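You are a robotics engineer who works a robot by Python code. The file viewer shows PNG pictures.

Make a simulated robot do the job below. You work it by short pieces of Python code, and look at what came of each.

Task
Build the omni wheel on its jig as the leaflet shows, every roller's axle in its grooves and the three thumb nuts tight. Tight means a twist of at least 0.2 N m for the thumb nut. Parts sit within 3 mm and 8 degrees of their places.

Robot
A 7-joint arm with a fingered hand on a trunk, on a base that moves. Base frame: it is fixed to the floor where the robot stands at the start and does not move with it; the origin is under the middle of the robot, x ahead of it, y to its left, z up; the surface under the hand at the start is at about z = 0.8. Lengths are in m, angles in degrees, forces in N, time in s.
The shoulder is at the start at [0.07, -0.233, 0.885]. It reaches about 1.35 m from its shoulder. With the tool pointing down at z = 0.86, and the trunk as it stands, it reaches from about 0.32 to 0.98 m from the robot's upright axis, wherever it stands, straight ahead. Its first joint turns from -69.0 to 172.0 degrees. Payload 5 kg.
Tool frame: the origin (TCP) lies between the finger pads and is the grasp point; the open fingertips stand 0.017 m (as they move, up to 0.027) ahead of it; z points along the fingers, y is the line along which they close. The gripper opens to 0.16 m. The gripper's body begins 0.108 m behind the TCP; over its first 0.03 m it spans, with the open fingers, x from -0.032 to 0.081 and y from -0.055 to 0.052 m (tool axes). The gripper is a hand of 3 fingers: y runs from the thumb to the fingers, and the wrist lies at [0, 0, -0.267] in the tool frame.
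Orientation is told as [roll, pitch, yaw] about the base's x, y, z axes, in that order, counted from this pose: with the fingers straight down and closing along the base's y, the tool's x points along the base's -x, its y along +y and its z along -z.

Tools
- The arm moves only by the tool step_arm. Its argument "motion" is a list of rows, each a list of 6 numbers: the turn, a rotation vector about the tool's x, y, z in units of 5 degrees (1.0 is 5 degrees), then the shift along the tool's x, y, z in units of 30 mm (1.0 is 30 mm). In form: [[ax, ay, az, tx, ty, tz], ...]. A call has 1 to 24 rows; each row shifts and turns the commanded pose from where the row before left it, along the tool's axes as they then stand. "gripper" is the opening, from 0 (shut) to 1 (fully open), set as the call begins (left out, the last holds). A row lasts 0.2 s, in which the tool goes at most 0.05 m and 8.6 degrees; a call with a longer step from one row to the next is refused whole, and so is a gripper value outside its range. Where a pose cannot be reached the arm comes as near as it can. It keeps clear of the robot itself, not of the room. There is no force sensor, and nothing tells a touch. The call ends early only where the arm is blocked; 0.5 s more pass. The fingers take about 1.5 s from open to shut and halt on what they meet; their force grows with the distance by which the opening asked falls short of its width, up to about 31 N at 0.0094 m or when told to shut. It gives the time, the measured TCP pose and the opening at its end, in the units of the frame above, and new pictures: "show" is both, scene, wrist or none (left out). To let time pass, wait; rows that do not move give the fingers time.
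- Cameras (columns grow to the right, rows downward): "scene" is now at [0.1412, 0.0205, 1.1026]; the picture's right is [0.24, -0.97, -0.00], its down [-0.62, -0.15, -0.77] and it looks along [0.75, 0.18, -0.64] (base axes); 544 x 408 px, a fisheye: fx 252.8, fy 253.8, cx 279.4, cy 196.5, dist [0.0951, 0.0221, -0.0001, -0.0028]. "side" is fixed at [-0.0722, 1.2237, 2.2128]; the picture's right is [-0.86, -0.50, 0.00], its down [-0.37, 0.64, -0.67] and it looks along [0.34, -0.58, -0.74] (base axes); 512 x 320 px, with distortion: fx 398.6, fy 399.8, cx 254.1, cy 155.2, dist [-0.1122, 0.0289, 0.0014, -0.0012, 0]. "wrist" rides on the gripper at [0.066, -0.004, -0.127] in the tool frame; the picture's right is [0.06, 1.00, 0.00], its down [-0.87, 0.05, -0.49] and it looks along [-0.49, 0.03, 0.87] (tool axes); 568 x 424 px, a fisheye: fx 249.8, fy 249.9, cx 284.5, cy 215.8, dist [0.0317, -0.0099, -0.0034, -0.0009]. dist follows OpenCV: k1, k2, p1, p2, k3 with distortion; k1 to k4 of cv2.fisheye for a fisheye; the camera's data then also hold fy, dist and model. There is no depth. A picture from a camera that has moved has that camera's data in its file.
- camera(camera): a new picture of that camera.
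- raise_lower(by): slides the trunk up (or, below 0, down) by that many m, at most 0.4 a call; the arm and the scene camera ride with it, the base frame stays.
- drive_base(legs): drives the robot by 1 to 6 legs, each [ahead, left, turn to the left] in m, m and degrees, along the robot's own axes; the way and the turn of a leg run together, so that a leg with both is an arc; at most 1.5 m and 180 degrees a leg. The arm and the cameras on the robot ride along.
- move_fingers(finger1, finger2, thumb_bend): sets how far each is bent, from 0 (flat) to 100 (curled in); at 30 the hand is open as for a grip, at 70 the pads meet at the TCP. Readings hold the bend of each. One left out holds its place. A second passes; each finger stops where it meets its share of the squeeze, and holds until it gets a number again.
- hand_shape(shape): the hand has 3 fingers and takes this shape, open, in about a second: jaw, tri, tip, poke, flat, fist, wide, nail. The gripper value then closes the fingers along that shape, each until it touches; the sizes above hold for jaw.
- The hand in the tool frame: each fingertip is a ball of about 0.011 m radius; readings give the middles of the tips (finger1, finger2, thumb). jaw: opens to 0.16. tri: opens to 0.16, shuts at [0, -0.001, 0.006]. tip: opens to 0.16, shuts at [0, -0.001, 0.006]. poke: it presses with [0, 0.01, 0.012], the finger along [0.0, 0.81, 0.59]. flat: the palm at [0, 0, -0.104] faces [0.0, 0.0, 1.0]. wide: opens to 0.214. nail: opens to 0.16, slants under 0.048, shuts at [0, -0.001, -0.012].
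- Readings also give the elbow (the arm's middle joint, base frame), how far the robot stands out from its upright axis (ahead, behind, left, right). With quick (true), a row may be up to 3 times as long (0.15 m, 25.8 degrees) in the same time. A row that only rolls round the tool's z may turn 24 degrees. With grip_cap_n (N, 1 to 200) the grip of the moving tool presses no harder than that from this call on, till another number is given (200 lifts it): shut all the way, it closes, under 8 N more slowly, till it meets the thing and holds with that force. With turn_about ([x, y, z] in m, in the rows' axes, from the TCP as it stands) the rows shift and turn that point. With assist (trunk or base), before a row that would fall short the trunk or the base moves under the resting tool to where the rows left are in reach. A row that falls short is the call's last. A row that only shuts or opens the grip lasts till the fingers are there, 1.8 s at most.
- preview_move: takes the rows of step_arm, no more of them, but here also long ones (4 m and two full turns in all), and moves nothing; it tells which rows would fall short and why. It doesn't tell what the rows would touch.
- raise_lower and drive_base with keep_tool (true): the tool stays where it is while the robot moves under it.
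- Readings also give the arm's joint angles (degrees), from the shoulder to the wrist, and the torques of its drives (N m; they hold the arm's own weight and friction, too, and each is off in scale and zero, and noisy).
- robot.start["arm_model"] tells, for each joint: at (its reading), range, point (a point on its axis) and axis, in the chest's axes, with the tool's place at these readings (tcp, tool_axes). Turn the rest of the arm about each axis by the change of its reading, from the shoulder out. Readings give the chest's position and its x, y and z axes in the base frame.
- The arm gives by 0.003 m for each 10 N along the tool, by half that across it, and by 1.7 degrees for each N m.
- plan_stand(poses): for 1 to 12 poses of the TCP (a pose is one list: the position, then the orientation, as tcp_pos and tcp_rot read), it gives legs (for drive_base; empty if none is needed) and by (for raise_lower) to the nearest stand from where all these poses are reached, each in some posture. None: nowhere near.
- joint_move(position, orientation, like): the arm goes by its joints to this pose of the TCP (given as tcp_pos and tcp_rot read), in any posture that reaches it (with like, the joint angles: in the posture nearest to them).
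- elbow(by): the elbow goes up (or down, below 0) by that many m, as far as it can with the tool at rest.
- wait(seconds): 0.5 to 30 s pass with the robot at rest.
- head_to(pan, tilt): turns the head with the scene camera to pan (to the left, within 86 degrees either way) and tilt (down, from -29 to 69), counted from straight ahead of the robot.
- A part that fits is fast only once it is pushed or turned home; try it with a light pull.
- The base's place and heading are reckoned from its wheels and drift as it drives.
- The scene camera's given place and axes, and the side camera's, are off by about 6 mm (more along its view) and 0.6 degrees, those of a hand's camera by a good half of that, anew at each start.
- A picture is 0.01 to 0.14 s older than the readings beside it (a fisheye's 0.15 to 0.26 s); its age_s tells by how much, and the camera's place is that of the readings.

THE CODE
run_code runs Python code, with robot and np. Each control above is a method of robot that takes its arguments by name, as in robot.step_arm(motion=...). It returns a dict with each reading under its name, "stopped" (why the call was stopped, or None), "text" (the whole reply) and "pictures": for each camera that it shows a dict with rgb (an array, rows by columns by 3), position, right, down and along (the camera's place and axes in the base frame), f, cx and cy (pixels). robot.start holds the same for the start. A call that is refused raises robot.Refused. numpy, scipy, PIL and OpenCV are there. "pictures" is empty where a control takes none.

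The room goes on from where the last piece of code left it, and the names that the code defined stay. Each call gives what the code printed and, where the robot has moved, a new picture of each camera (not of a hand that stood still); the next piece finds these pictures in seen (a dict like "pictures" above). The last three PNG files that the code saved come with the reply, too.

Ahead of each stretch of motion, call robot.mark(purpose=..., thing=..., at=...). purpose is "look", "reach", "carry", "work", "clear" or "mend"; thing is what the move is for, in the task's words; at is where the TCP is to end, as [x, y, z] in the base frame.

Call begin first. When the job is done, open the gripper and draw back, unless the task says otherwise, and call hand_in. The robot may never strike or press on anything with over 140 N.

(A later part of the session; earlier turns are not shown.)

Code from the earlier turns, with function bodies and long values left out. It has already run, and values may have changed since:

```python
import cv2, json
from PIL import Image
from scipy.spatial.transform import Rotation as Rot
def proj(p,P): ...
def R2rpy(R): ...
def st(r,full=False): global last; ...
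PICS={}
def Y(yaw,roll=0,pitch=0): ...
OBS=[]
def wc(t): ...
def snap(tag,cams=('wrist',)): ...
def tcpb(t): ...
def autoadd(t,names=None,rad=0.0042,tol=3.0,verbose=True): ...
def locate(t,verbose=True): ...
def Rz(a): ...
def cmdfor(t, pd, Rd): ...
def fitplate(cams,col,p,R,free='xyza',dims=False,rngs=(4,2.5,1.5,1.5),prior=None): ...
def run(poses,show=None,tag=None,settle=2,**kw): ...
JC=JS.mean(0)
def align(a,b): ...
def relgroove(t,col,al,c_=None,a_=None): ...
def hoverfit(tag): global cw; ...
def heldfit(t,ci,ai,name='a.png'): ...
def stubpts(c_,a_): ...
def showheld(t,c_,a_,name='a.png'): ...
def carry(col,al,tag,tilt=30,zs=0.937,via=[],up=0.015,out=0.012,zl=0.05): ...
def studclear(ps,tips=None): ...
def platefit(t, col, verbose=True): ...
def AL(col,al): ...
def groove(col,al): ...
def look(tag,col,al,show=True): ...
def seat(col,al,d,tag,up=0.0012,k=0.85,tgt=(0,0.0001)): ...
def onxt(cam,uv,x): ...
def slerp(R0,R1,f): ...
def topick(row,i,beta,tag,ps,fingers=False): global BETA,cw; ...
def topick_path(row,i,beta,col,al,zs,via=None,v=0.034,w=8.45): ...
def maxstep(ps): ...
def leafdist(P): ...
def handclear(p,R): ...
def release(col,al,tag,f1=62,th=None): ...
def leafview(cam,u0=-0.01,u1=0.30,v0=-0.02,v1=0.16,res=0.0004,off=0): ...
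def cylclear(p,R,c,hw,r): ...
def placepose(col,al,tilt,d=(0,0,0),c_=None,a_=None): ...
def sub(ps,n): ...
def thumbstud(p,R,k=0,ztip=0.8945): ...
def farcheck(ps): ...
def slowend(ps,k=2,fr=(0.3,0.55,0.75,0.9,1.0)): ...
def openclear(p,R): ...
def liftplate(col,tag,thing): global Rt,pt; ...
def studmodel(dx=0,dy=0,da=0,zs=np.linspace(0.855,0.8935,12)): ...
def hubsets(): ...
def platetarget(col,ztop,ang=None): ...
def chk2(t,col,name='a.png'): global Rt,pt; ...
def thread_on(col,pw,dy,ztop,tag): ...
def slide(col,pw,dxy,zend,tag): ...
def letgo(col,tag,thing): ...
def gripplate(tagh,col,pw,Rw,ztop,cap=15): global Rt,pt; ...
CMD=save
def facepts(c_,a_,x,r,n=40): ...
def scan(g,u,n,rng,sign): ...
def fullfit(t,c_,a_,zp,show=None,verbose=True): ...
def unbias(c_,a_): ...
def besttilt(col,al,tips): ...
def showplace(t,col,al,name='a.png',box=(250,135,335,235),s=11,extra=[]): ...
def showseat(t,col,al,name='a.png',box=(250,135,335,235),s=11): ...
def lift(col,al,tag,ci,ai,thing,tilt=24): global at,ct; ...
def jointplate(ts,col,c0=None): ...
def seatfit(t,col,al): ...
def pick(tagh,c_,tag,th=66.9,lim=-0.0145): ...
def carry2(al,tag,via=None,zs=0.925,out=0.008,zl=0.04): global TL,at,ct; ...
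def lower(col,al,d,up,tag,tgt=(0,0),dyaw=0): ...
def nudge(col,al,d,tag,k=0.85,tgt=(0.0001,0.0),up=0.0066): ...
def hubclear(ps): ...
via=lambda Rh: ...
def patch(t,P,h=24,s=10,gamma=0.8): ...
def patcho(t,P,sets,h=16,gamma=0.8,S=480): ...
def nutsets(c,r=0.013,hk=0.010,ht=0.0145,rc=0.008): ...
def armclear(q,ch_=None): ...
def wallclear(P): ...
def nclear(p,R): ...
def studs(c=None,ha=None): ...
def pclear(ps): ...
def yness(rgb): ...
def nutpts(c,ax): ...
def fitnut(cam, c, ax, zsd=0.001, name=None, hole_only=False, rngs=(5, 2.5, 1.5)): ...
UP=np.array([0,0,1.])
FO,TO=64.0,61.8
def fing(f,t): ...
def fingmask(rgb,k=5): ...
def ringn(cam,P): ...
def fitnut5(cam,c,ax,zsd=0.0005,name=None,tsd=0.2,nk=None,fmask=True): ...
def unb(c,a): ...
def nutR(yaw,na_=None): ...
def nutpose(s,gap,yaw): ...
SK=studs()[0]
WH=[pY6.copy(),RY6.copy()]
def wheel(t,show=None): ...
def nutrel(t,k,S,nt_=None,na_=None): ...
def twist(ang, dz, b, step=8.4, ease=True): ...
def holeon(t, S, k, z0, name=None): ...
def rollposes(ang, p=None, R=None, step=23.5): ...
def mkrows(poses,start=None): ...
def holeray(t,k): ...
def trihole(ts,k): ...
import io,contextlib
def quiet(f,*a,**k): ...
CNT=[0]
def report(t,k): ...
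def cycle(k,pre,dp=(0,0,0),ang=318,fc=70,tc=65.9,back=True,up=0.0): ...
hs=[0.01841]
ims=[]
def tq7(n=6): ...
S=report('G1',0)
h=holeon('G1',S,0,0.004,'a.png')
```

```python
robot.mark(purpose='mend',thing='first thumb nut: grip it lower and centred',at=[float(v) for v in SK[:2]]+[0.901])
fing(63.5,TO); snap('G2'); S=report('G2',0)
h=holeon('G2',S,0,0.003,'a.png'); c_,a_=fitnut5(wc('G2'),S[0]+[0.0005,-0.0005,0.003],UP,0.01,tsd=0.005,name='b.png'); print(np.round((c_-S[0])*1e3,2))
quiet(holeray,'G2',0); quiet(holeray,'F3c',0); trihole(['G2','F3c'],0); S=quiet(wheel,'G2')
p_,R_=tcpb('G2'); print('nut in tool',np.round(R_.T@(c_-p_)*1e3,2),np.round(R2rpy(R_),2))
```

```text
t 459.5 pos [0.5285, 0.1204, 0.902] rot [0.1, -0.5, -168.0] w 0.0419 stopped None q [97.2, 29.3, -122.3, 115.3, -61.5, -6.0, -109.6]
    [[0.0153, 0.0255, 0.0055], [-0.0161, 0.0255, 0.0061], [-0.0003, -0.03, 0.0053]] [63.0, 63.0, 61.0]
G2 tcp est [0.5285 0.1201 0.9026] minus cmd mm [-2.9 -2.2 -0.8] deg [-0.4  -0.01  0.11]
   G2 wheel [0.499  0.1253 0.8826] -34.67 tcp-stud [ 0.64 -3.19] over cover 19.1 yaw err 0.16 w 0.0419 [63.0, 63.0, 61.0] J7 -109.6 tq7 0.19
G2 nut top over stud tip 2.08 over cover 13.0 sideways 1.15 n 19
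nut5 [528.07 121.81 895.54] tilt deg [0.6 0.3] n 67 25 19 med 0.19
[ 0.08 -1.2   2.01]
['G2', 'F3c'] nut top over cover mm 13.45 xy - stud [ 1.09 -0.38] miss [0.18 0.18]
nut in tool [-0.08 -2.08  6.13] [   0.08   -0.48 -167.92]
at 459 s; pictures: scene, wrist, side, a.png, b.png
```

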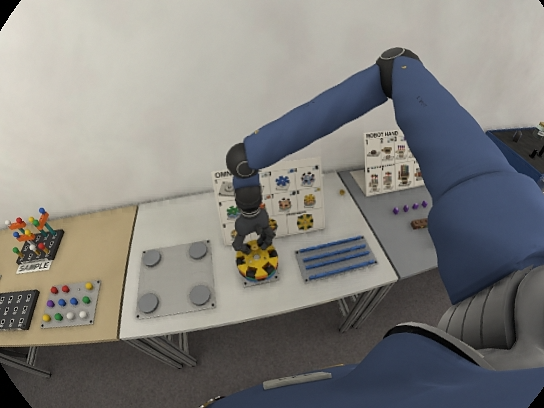

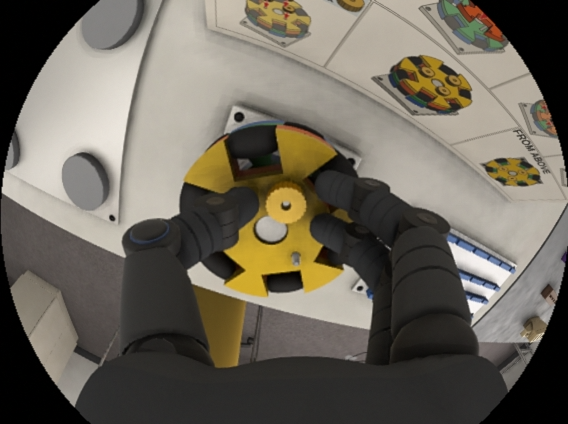

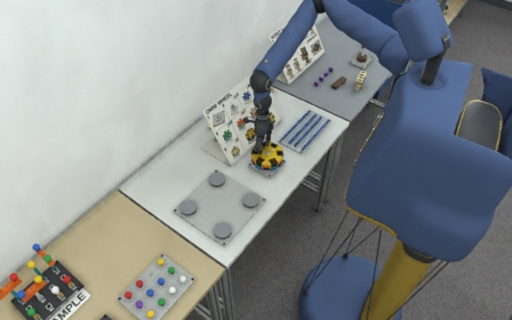

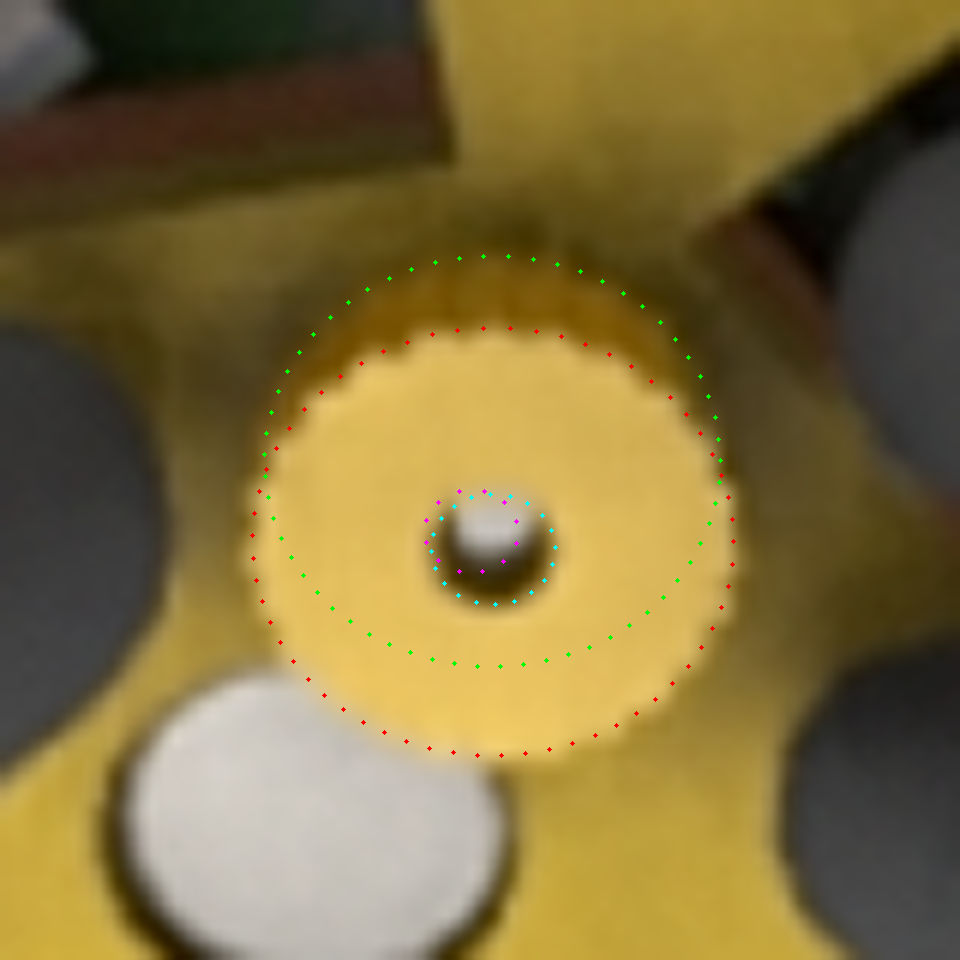

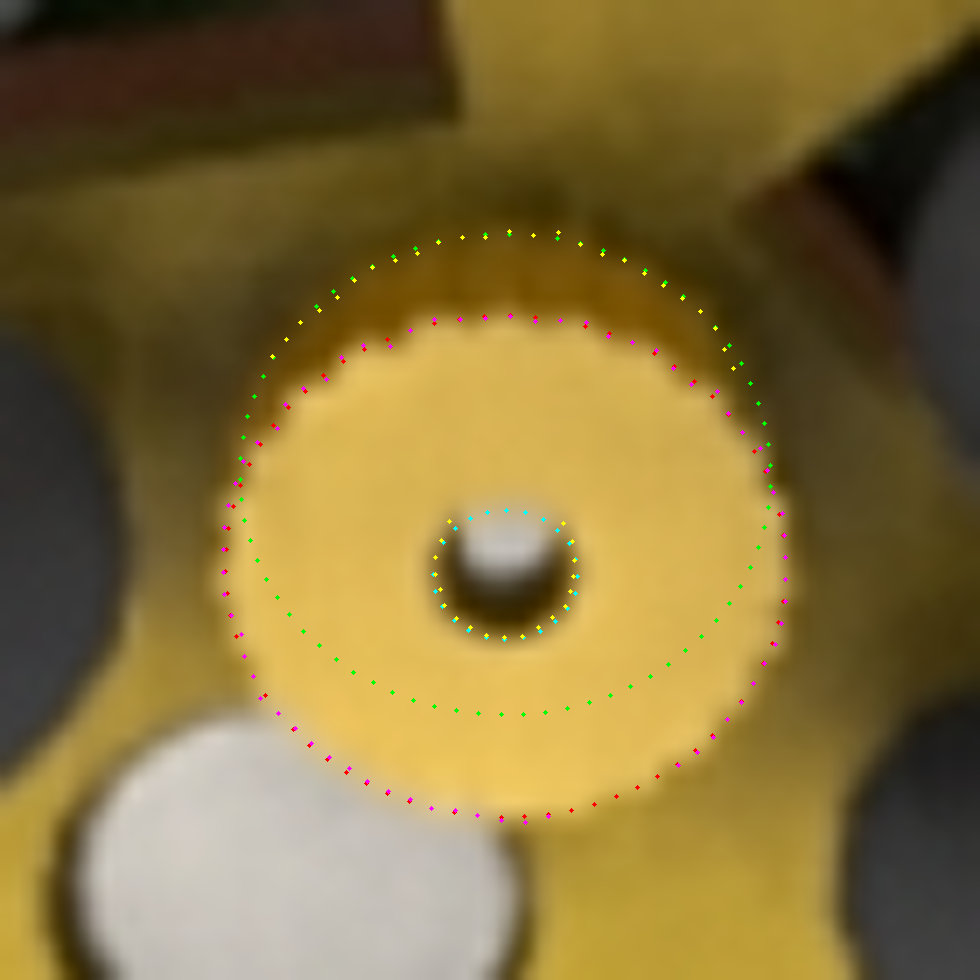

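```python
p_,R_=tcpb('G2'); tgt=np.r_[c_[:2],WH[0][2]+0.0176]+R_@np.array([0.0003,0,0]); pc,Rc=cmdfor('G2',tgt,Y(R2rpy(R_)[2])); print(np.round((pc-CMD[0])*1e3,2))
run([(pc,Rc)],tag='G3'); S=report('G3',0)
def nutin(t,k,S,z=0.003):
    c_,a_=quiet(fitnut5,wc(t),S[k]+[0,0,z],UP,0.01,tsd=0.005); c_,a_=quiet(fitnut5,wc(t),c_,UP,0.0007,tsd=0.005); p_,R_=tcpb(t); v=R_.T@(c_-p_)
    print('  ',t,'nut-stud',np.round((c_-S[k])*1e3,2),'in tool',np.round(v*1e3,2)); return v
v=nutin('G3',0,S)
```

```text
[-0.27  2.06 -1.46]
t 460.5 pos [0.5275, 0.1231, 0.9024] rot [0.0, 0.2, -168.0] w 0.0414 stopped None q [97.0, 29.3, -122.3, 115.5, -61.3, -6.6, -109.4]
   err mm [-3.7 -1.3  0.5] deg [-0.34 -0.23  0.07]
G3 tcp est [0.5284 0.1229 0.9023] minus cmd mm [-2.8 -1.5  0.3] deg [-0.36 -0.12  0.12]
   G3 wheel [0.4989 0.1254 0.8827] -34.52 tcp-stud [ 0.45 -1.46] over cover 18.6 yaw err 0.19 w 0.0414 [63.0, 64.0, 61.0] J7 -109.4 tq7 0.2
   G3 nut-stud [ 0.26 -1.29  2.44] in tool [-0.16 -0.2   5.25]
at 460 s; pictures: scene, wrist, side
```

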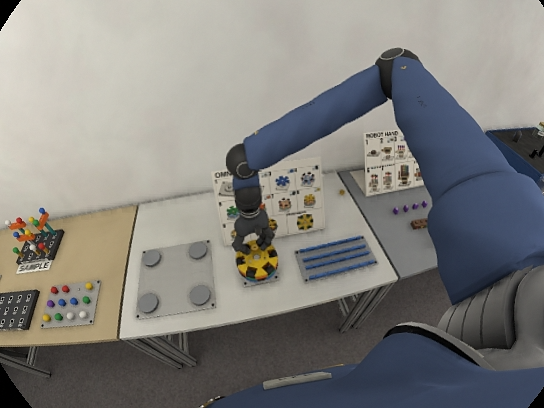

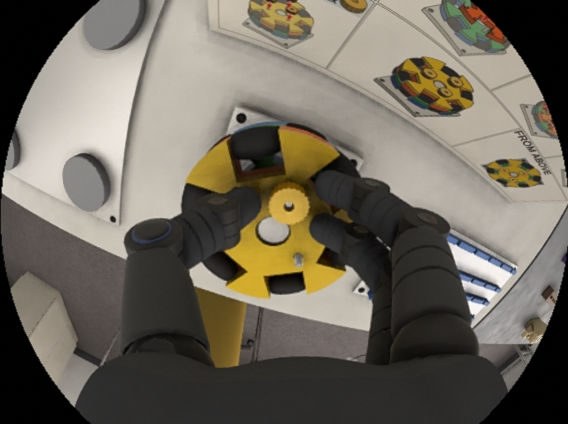

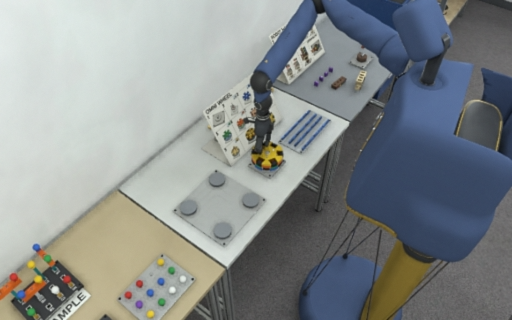

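```python
fing(71.8,67.5); snap('G4'); S=report('G4',0); print(last['joint torques'])
h=holeon('G4',S,0,0.003,'a.png')
```

```text
t 461.8 pos [0.5302, 0.1228, 0.9036] rot [-0.3, 0.1, -168.1] w 0.0164 stopped None q [97.1, 29.5, -122.2, 115.5, -61.2, -6.5, -109.6]
    [[0.015, 0.0078, 0.0064], [-0.0154, 0.0101, 0.008], [-0.001, -0.0191, 0.0068]] [71.0, 69.0, 68.0]
G4 tcp est [0.53   0.1226 0.9043] minus cmd mm [-1.2 -1.8  2.4] deg [-0.08 -0.02  0.1 ]
   G4 wheel [0.4994 0.1252 0.8842] -34.46 tcp-stud [ 1.1  -1.18] over cover 20.0 yaw err 0.1 w 0.0164 [71.0, 69.0, 68.0] J7 -109.6 tq7 0.09
[38.21, -2.73, 16.62, 0.02, 0.94, 0.83, 0.09]
G4 nut top over stud tip 2.06 over cover 12.98 sideways 1.05 n 20
at 462 s; pictures: scene, wrist, side, a.png
```

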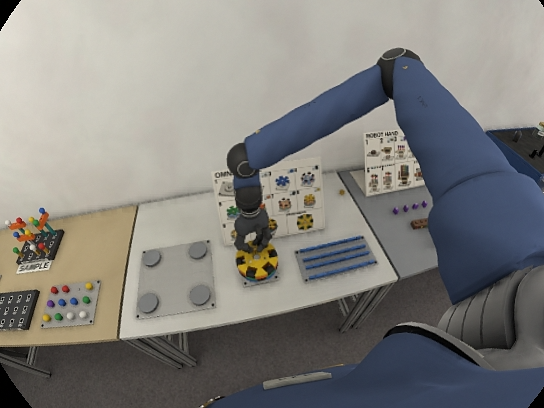

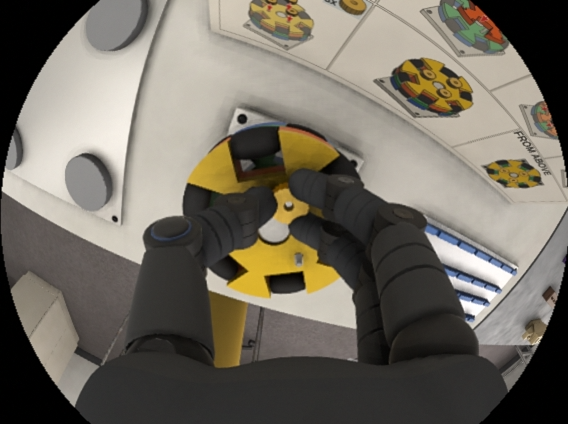

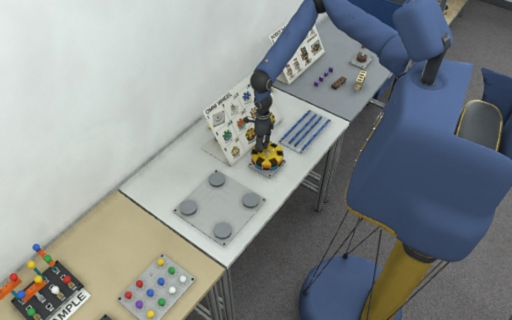

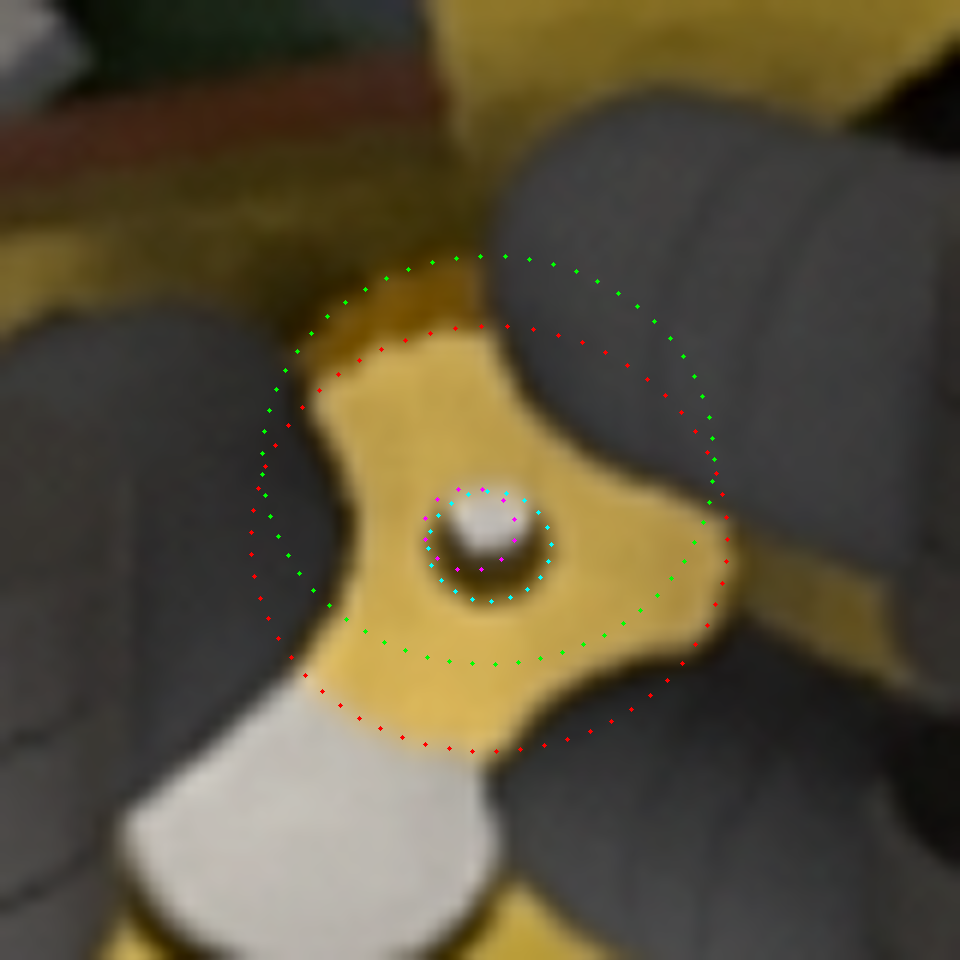

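```python
robot.mark(purpose='work',thing='first thumb nut: turn it tight',at=[float(v) for v in SK[:2]]+[0.9025])
run(rollposes(-60,step=16),tag='G5'); S=report('G5',0); print(last['fingertips'],last['joint torques'])
h=holeon('G5',S,0,0.003,'a.png')
```

```text
t 463.7 pos [0.5292, 0.1219, 0.9029] rot [-0.3, -0.1, 132.2] w 0.016 stopped None q [93.0, 31.4, -116.5, 115.2, -66.1, -8.4, -50.8]
   err mm [-2.  -2.5  1. ] deg [-0.1  -0.19  0.27]
G5 tcp est [0.5283 0.1224 0.9029] minus cmd mm [-2.9 -2.   1. ] deg [-0.11 -0.16  0.25]
   G5 wheel [0.4998 0.1251 0.8837] -34.78 tcp-stud [-0.42 -0.78] over cover 18.7 yaw err 0.16 w 0.016 [71.0, 71.0, 68.0] J7 -50.8 tq7 0.14
[[0.0146, 0.0064, 0.0061], [-0.0143, 0.0079, 0.0072], [-0.0005, -0.0204, 0.0069]] [39.05, -0.11, 18.57, -0.81, 0.96, -0.11, 0.14]
G5 nut top over stud tip 2.27 over cover 13.2 sideways -0.75 n 19
at 464 s; pictures: scene, wrist, side, a.png
```

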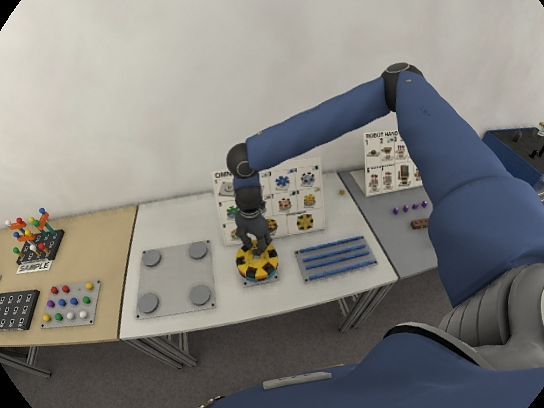

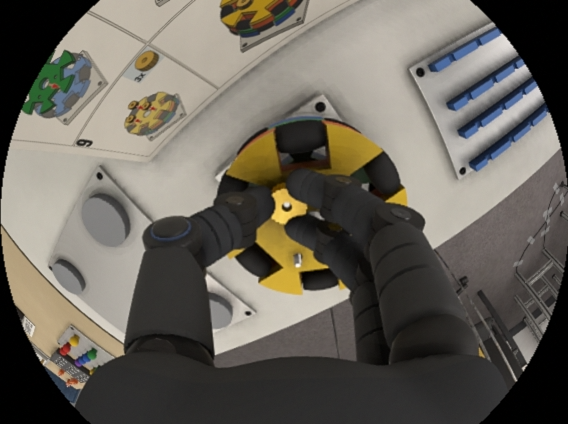

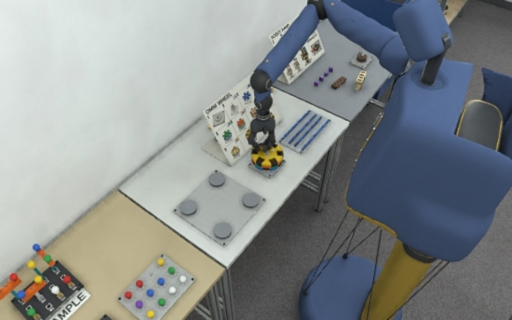

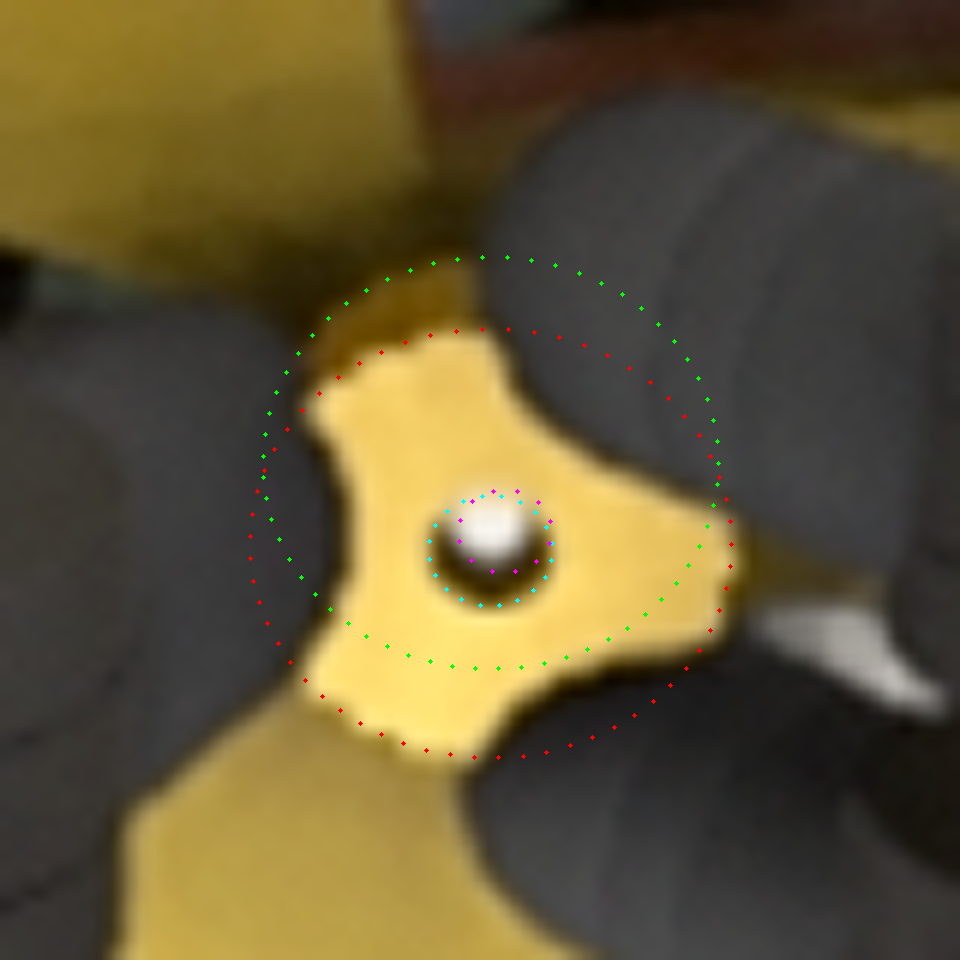

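```python
for t in ('G6','G7'):
    quiet(run,rollposes(-104,step=22),tag=t); S=report(t,0); print(last['fingertips'],last['joint torques'])
    if last['joint torques'][6]>0.45: break
h=holeon(t,S,0,0.003,'a.png')
```

```text
G6 wheel [0.5    0.1261 0.8828] -37.69 tcp-stud [-0.39  0.68] over cover 20.1 yaw err 0.33 w 0.0133 [72.0, 70.0, 68.0] J7 51.8 tq7 0.02
[[0.0149, 0.0046, 0.0048], [-0.0153, 0.0091, 0.0079], [-0.0005, -0.0204, 0.0069]] [40.75, 0.42, 18.57, -0.79, 0.89, -0.16, 0.02]
   G7 wheel [0.5008 0.1231 0.8808] -35.39 tcp-stud [-0.53  1.08] over cover 20.8 yaw err -0.37 w 0.0111 [73.0, 68.0, 68.0] J7 156.9 tq7 -0.13
[[0.0137, 0.0003, 0.0045], [-0.0148, 0.0105, 0.0086], [-0.0005, -0.0204, 0.0069]] [37.85, 2.47, 17.08, -0.85, -0.52, -0.81, -0.13]
G7 nut top over stud tip 5.02 over cover 15.94 sideways 0.57 n 24
at 468 s; pictures: scene, wrist, side, a.png
```

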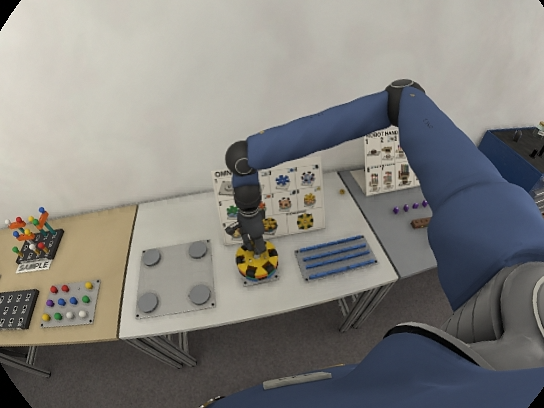

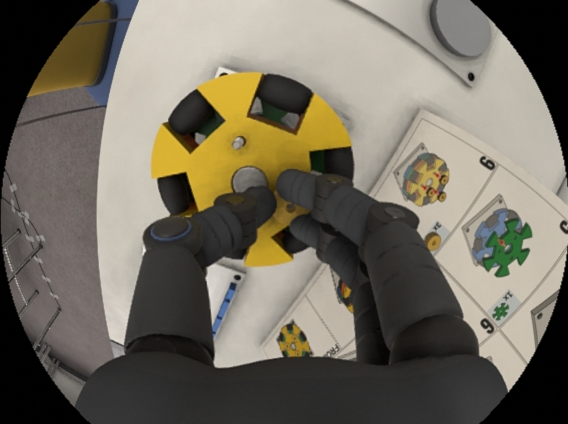

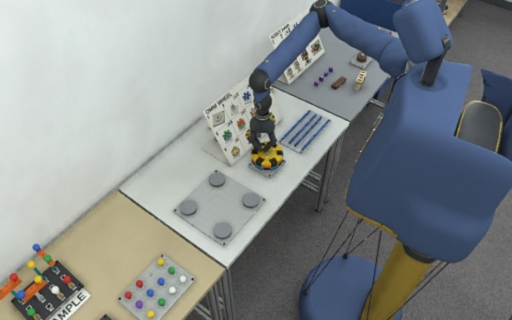

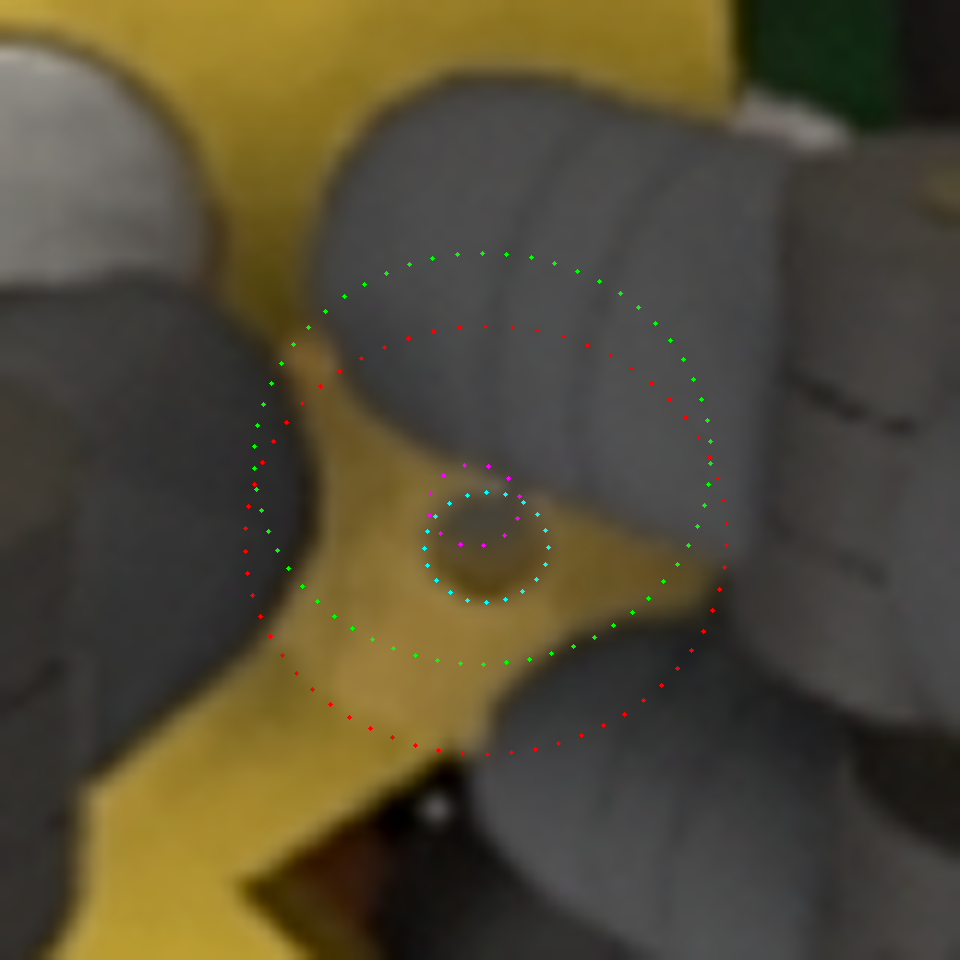

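```python
fing(63.5,TO); snap('G8'); S=report('G8',0); print(last['joint torques'])
v=nutin('G8',0,S); h=holeon('G8',S,0,0.003,'a.png')
for t in ('G5','G6','G7','G8'):
    quiet(autoadd,t); quiet(locate,t); print(t,[o[2] for o in OBS if o[0]==t],end=' '); fitplate([wc(t)],'yellow',WH[0],WH[1],free='xyzrpa',rngs=(3,2,1.5,1.5))
S=wheel('G8','b.png')
```

```text
t 471.3 pos [0.5285, 0.1265, 0.9027] rot [0.2, 0.3, -76.5] w 0.0417 stopped None q [87.8, 33.3, -108.7, 114.9, -72.4, -10.3, 156.8]
    [[0.0141, 0.0252, 0.006], [-0.0142, 0.0252, 0.0061], [-0.0007, -0.0307, 0.0047]] [63.0, 63.0, 61.0]
G8 tcp est [0.5289 0.1247 0.9023] minus cmd mm [-2.3  0.4  0.4] deg [-0.12 -0.18 -0.4 ]
   G8 wheel [0.5012 0.1221 0.8838] -36.08 tcp-stud [-1.15  4.3 ] over cover 16.4 yaw err -0.52 w 0.0417 [63.0, 63.0, 61.0] J7 156.8 tq7 -0.17
[41.31, 4.54, 15.31, 0.44, -3.27, -0.45, -0.17]
   G8 nut-stud [ 1.37 -1.84 -0.28] in tool [-6.58  1.01  5.76]
G8 nut top over stud tip 3.65 over cover 14.58 sideways 0.6 n 24
G5 ['jFR', 'rFL', 'rNL'] yellow p [0.5    0.1247 0.8831] rpy [  0.17   0.97 -34.75] n 51 med px 0.32 sd [0.13 0.11 0.34 3.82 9.25 1.78] 
G6 ['rFL'] yellow p [0.5    0.1261 0.8831] rpy [  0.11  -0.31 -37.71] n 101 med px 0.12 sd [0.05 0.05 0.11 2.4  3.54 1.17] 
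G7 ['jNL', 'rFL'] yellow p [0.5009 0.1231 0.8807] rpy [ -0.34   0.54 -35.49] n 91 med px 0.11 sd [0.05 0.04 0.13 2.85 2.88 1.25] 
G8 ['jNL', 'rFL'] yellow p [0.5012 0.1221 0.8828] rpy [  1.21   2.03 -36.09] n 95 med px 0.14 sd [0.05 0.04 0.12 2.68 2.86 1.29] 
yellow p [0.5012 0.1221 0.8838] rpy [  0.     0.   -36.08] n 87 med px 0.19 sd [0.05 0.05 0.16 1.63]
at 472 s; pictures: scene, wrist, side, a.png, b.png
```

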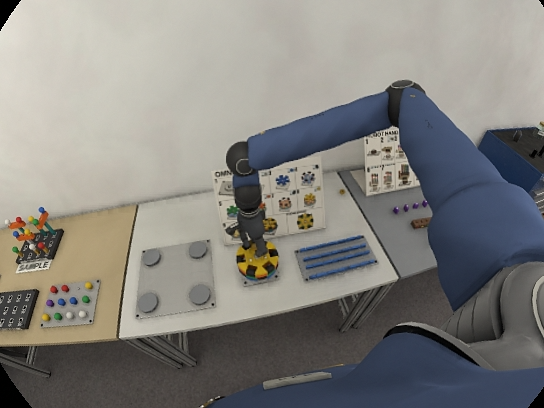

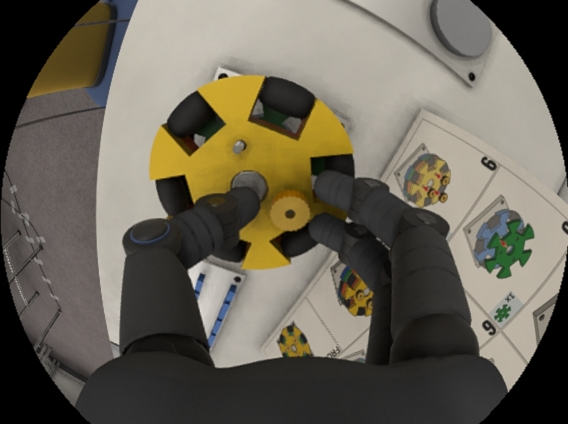

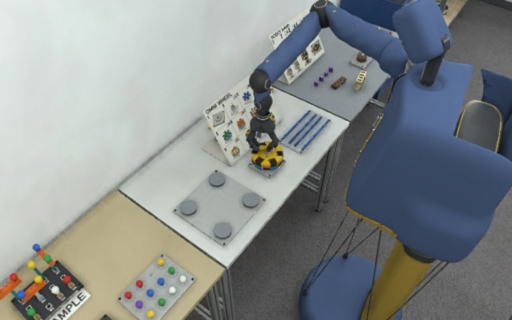

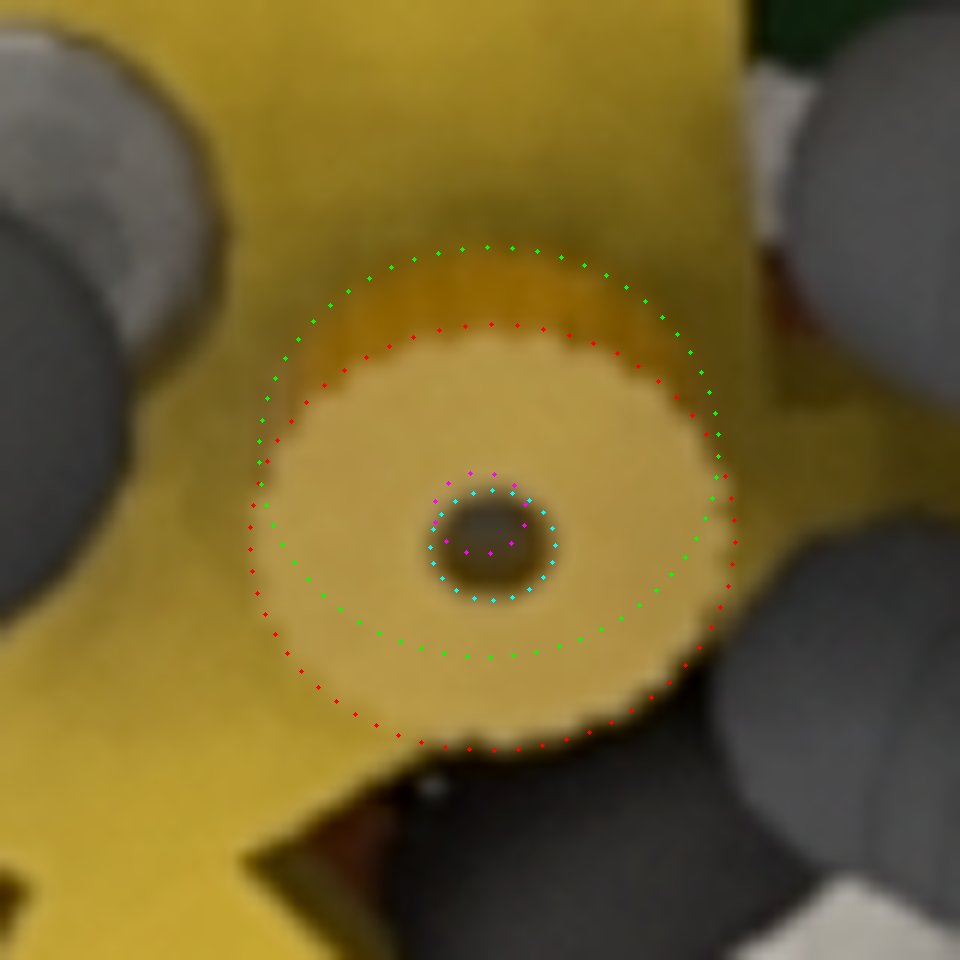

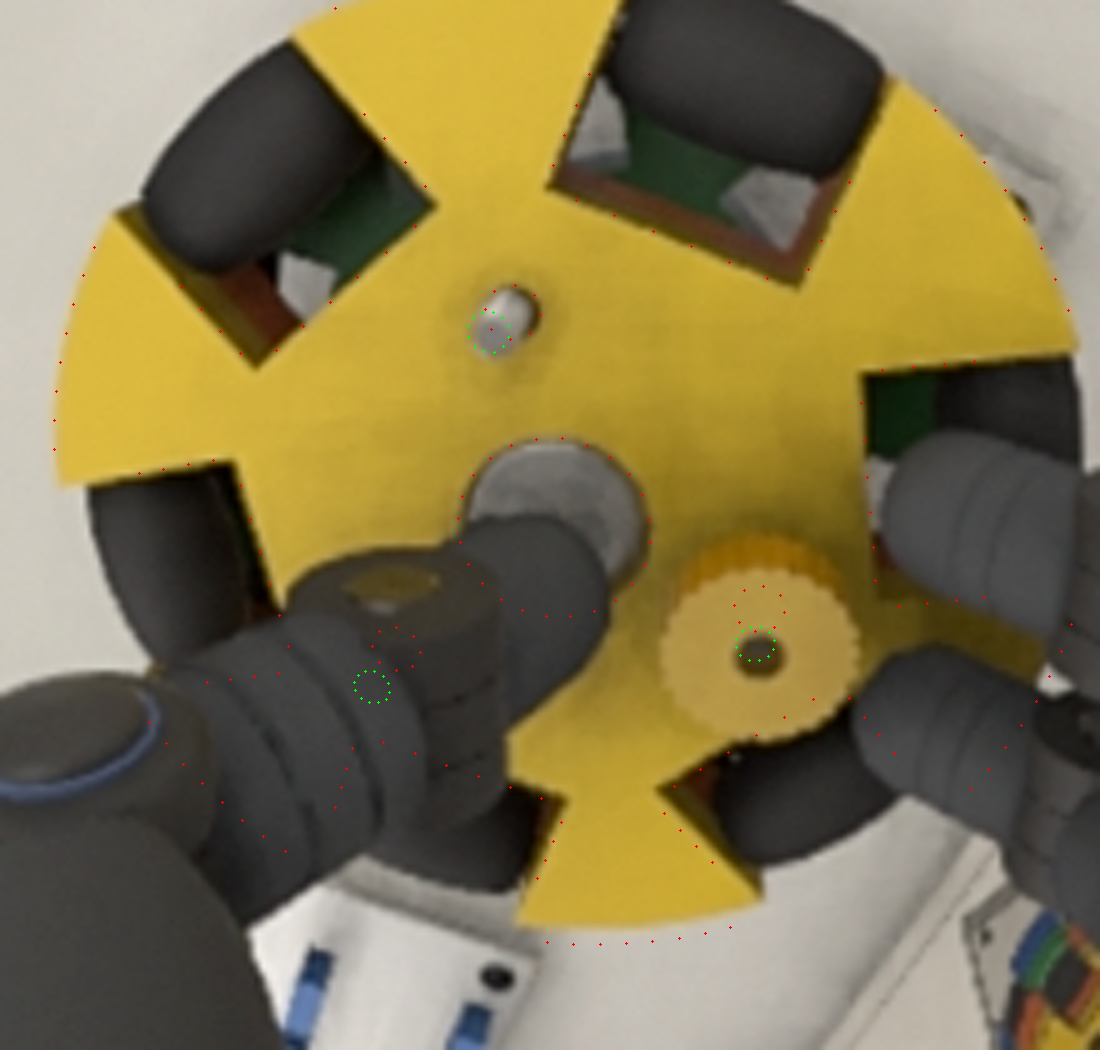

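```python
run([(CMD[0]+[0,0,0.003],CMD[1]),(CMD[0]+[0,0,0.006],CMD[1])],tag='G9'); print(last['joint torques'])
WH[0]=np.array([0.5,0.125,0.883]); WH[1]=Rz(-36.5)
S=report('G9',0); v=nutin('G9',0,S); h=holeon('G9',S,0,0.003,'a.png')
fitplate([wc('G9')],'yellow',WH[0],WH[1],free='xyzrpa',rngs=(3,2,1.5,1.5)); S=wheel('G9','b.png')
```

```text
t 474.0 pos [0.5304, 0.1228, 0.907] rot [0.2, 0.1, -75.9] w 0.0417 stopped None q [88.2, 33.3, -108.5, 115.2, -72.9, -10.0, 156.4]
   err mm [-0.8 -1.6 -0.9] deg [-0.23 -0.2   0.17]
G9 tcp est [0.5299 0.1226 0.9068] minus cmd mm [-1.3 -1.8 -1.1] deg [-0.28 -0.16  0.16]
[43.12, 0.85, 21.06, -0.34, -0.01, 0.02, 0.2]
   G9 wheel [0.5005 0.1254 0.8831] -36.55 tcp-stud [0.27 0.31] over cover 23.8 yaw err 0.15 w 0.0417 [63.0, 63.0, 61.0] J7 156.4 tq7 0.2
   G9 nut-stud [ 1.12 -1.17  1.53] in tool [-1.66  0.43 11.36]
G9 nut top over stud tip 4.33 over cover 15.25 sideways 0.53 n 24
yellow p [0.5005 0.1254 0.8831] rpy [  0.02  -0.   -36.55] n 98 med px 0.13 sd [0.05 0.04 0.13 2.7  2.72 1.23] 
yellow p [0.5005 0.1254 0.8831] rpy [  0.     0.   -36.56] n 98 med px 0.13 sd [0.04 0.04 0.11 1.19]
at 475 s; pictures: scene, wrist, side, a.png, b.png
```

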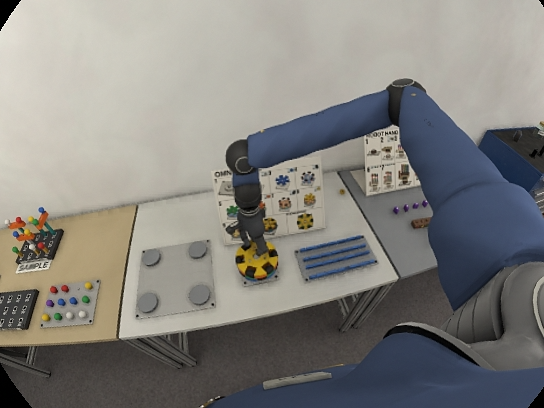

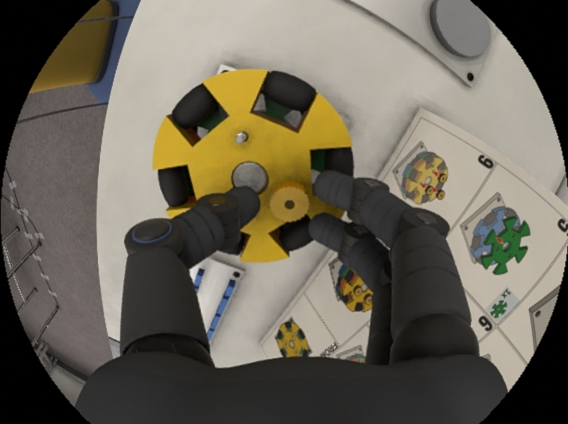

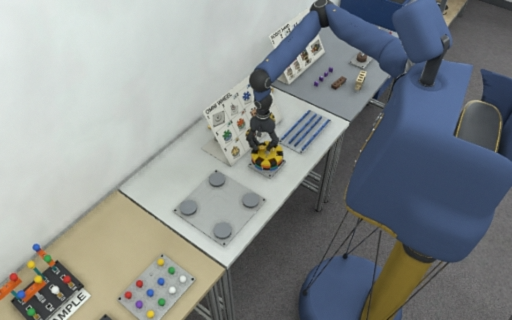

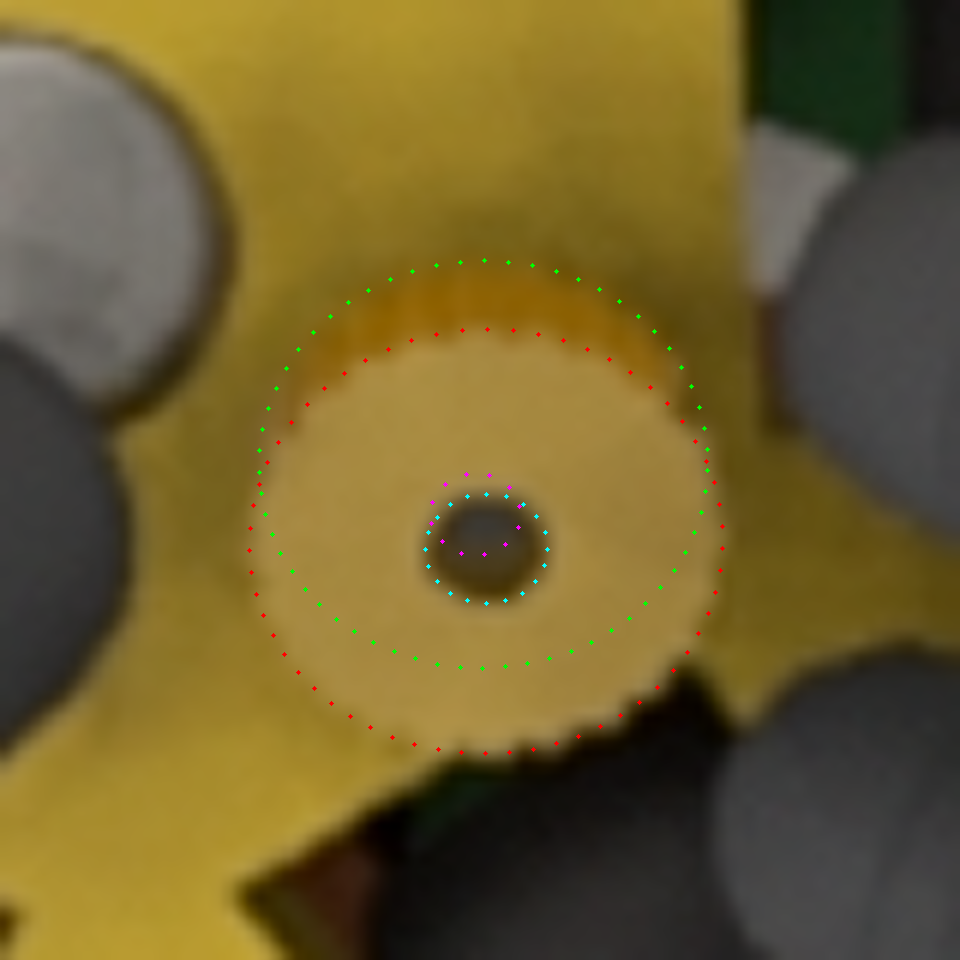

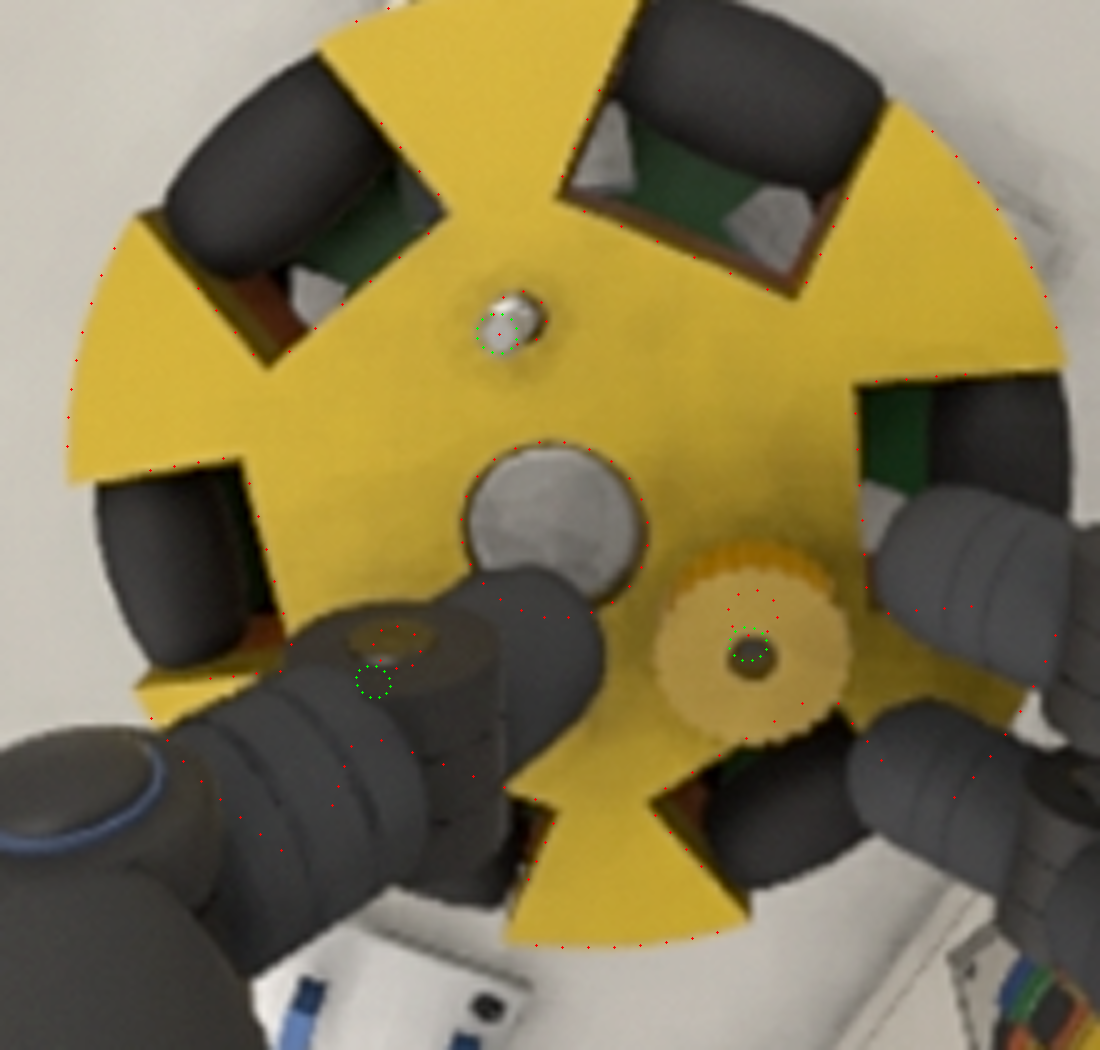

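```python
ims=[]
for t,ang in [('E8',-37.7),('E12',-38.6),('F1b',-38.5),('F2b',-38.4),('F3b',-38.3),('G9',-36.5),('E9',-37.7),('E13',-38.7),('F1c',-38.5),('F2c',-38.4),('F3c',-33.9),('G3',-34.5)]:
    WH[0]=np.array([0.5,0.125,0.883]); WH[1]=Rz(ang); S=quiet(wheel,t)
    c_,a_=quiet(fitnut5,wc(t),S[0]+[0.0005,-0.0005,0.004],UP,0.01,tsd=0.005); c_,a_=quiet(fitnut5,wc(t),c_,UP,0.01,tsd=0.005); print(t,np.round((c_-S[0])*1e3,2))
    cam=wc(t); u=proj(cam,c_)[0]; im=cv2.getRectSubPix(cam['rgb'],(17,17),(float(u[0]),float(u[1]))).astype(float)
    b=im[...,2]/(im[...,0]+8); b=np.clip((b-0.2)/0.7,0,1); im2=cv2.resize((np.dstack([im[...,0]/im[...,0].max(),b,b])*255).astype(np.uint8),(240,240),interpolation=cv2.INTER_CUBIC); cv2.putText(im2,t,(5,20),0,0.7,(255,255,255),2)
    im=cv2.resize(np.clip(im/im.max()*255,0,255).astype(np.uint8),(240,240),interpolation=cv2.INTER_CUBIC); ims.append(np.vstack([im,im2]))
Image.fromarray(np.vstack([np.hstack(ims[:6]),np.hstack(ims[6:])])).save('a.png')
WH[0]=np.array([0.5,0.125,0.883]); WH[1]=Rz(-36.5); S=quiet(wheel,'G9')
```

```text
E8 [ 0.95 -0.38  7.06]
E12 [ 1.14 -1.24  5.03]
F1b [ 0.99 -1.23  4.54]
F2b [ 0.92 -1.33  3.47]
F3b [ 0.9  -1.41  2.77]
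G9 [ 1.21 -1.47  0.8 ]
E9 [ 0.36 -0.29  7.55]
E13 [ 0.4  -0.67  6.26]
F1c [ 0.41 -1.05  4.94]
F2c [ 0.33 -0.94  4.36]
F3c [ 1.01 -0.53  3.34]
G3 [ 0.26 -1.29  2.44]
at 475 s; pictures: a.png
```

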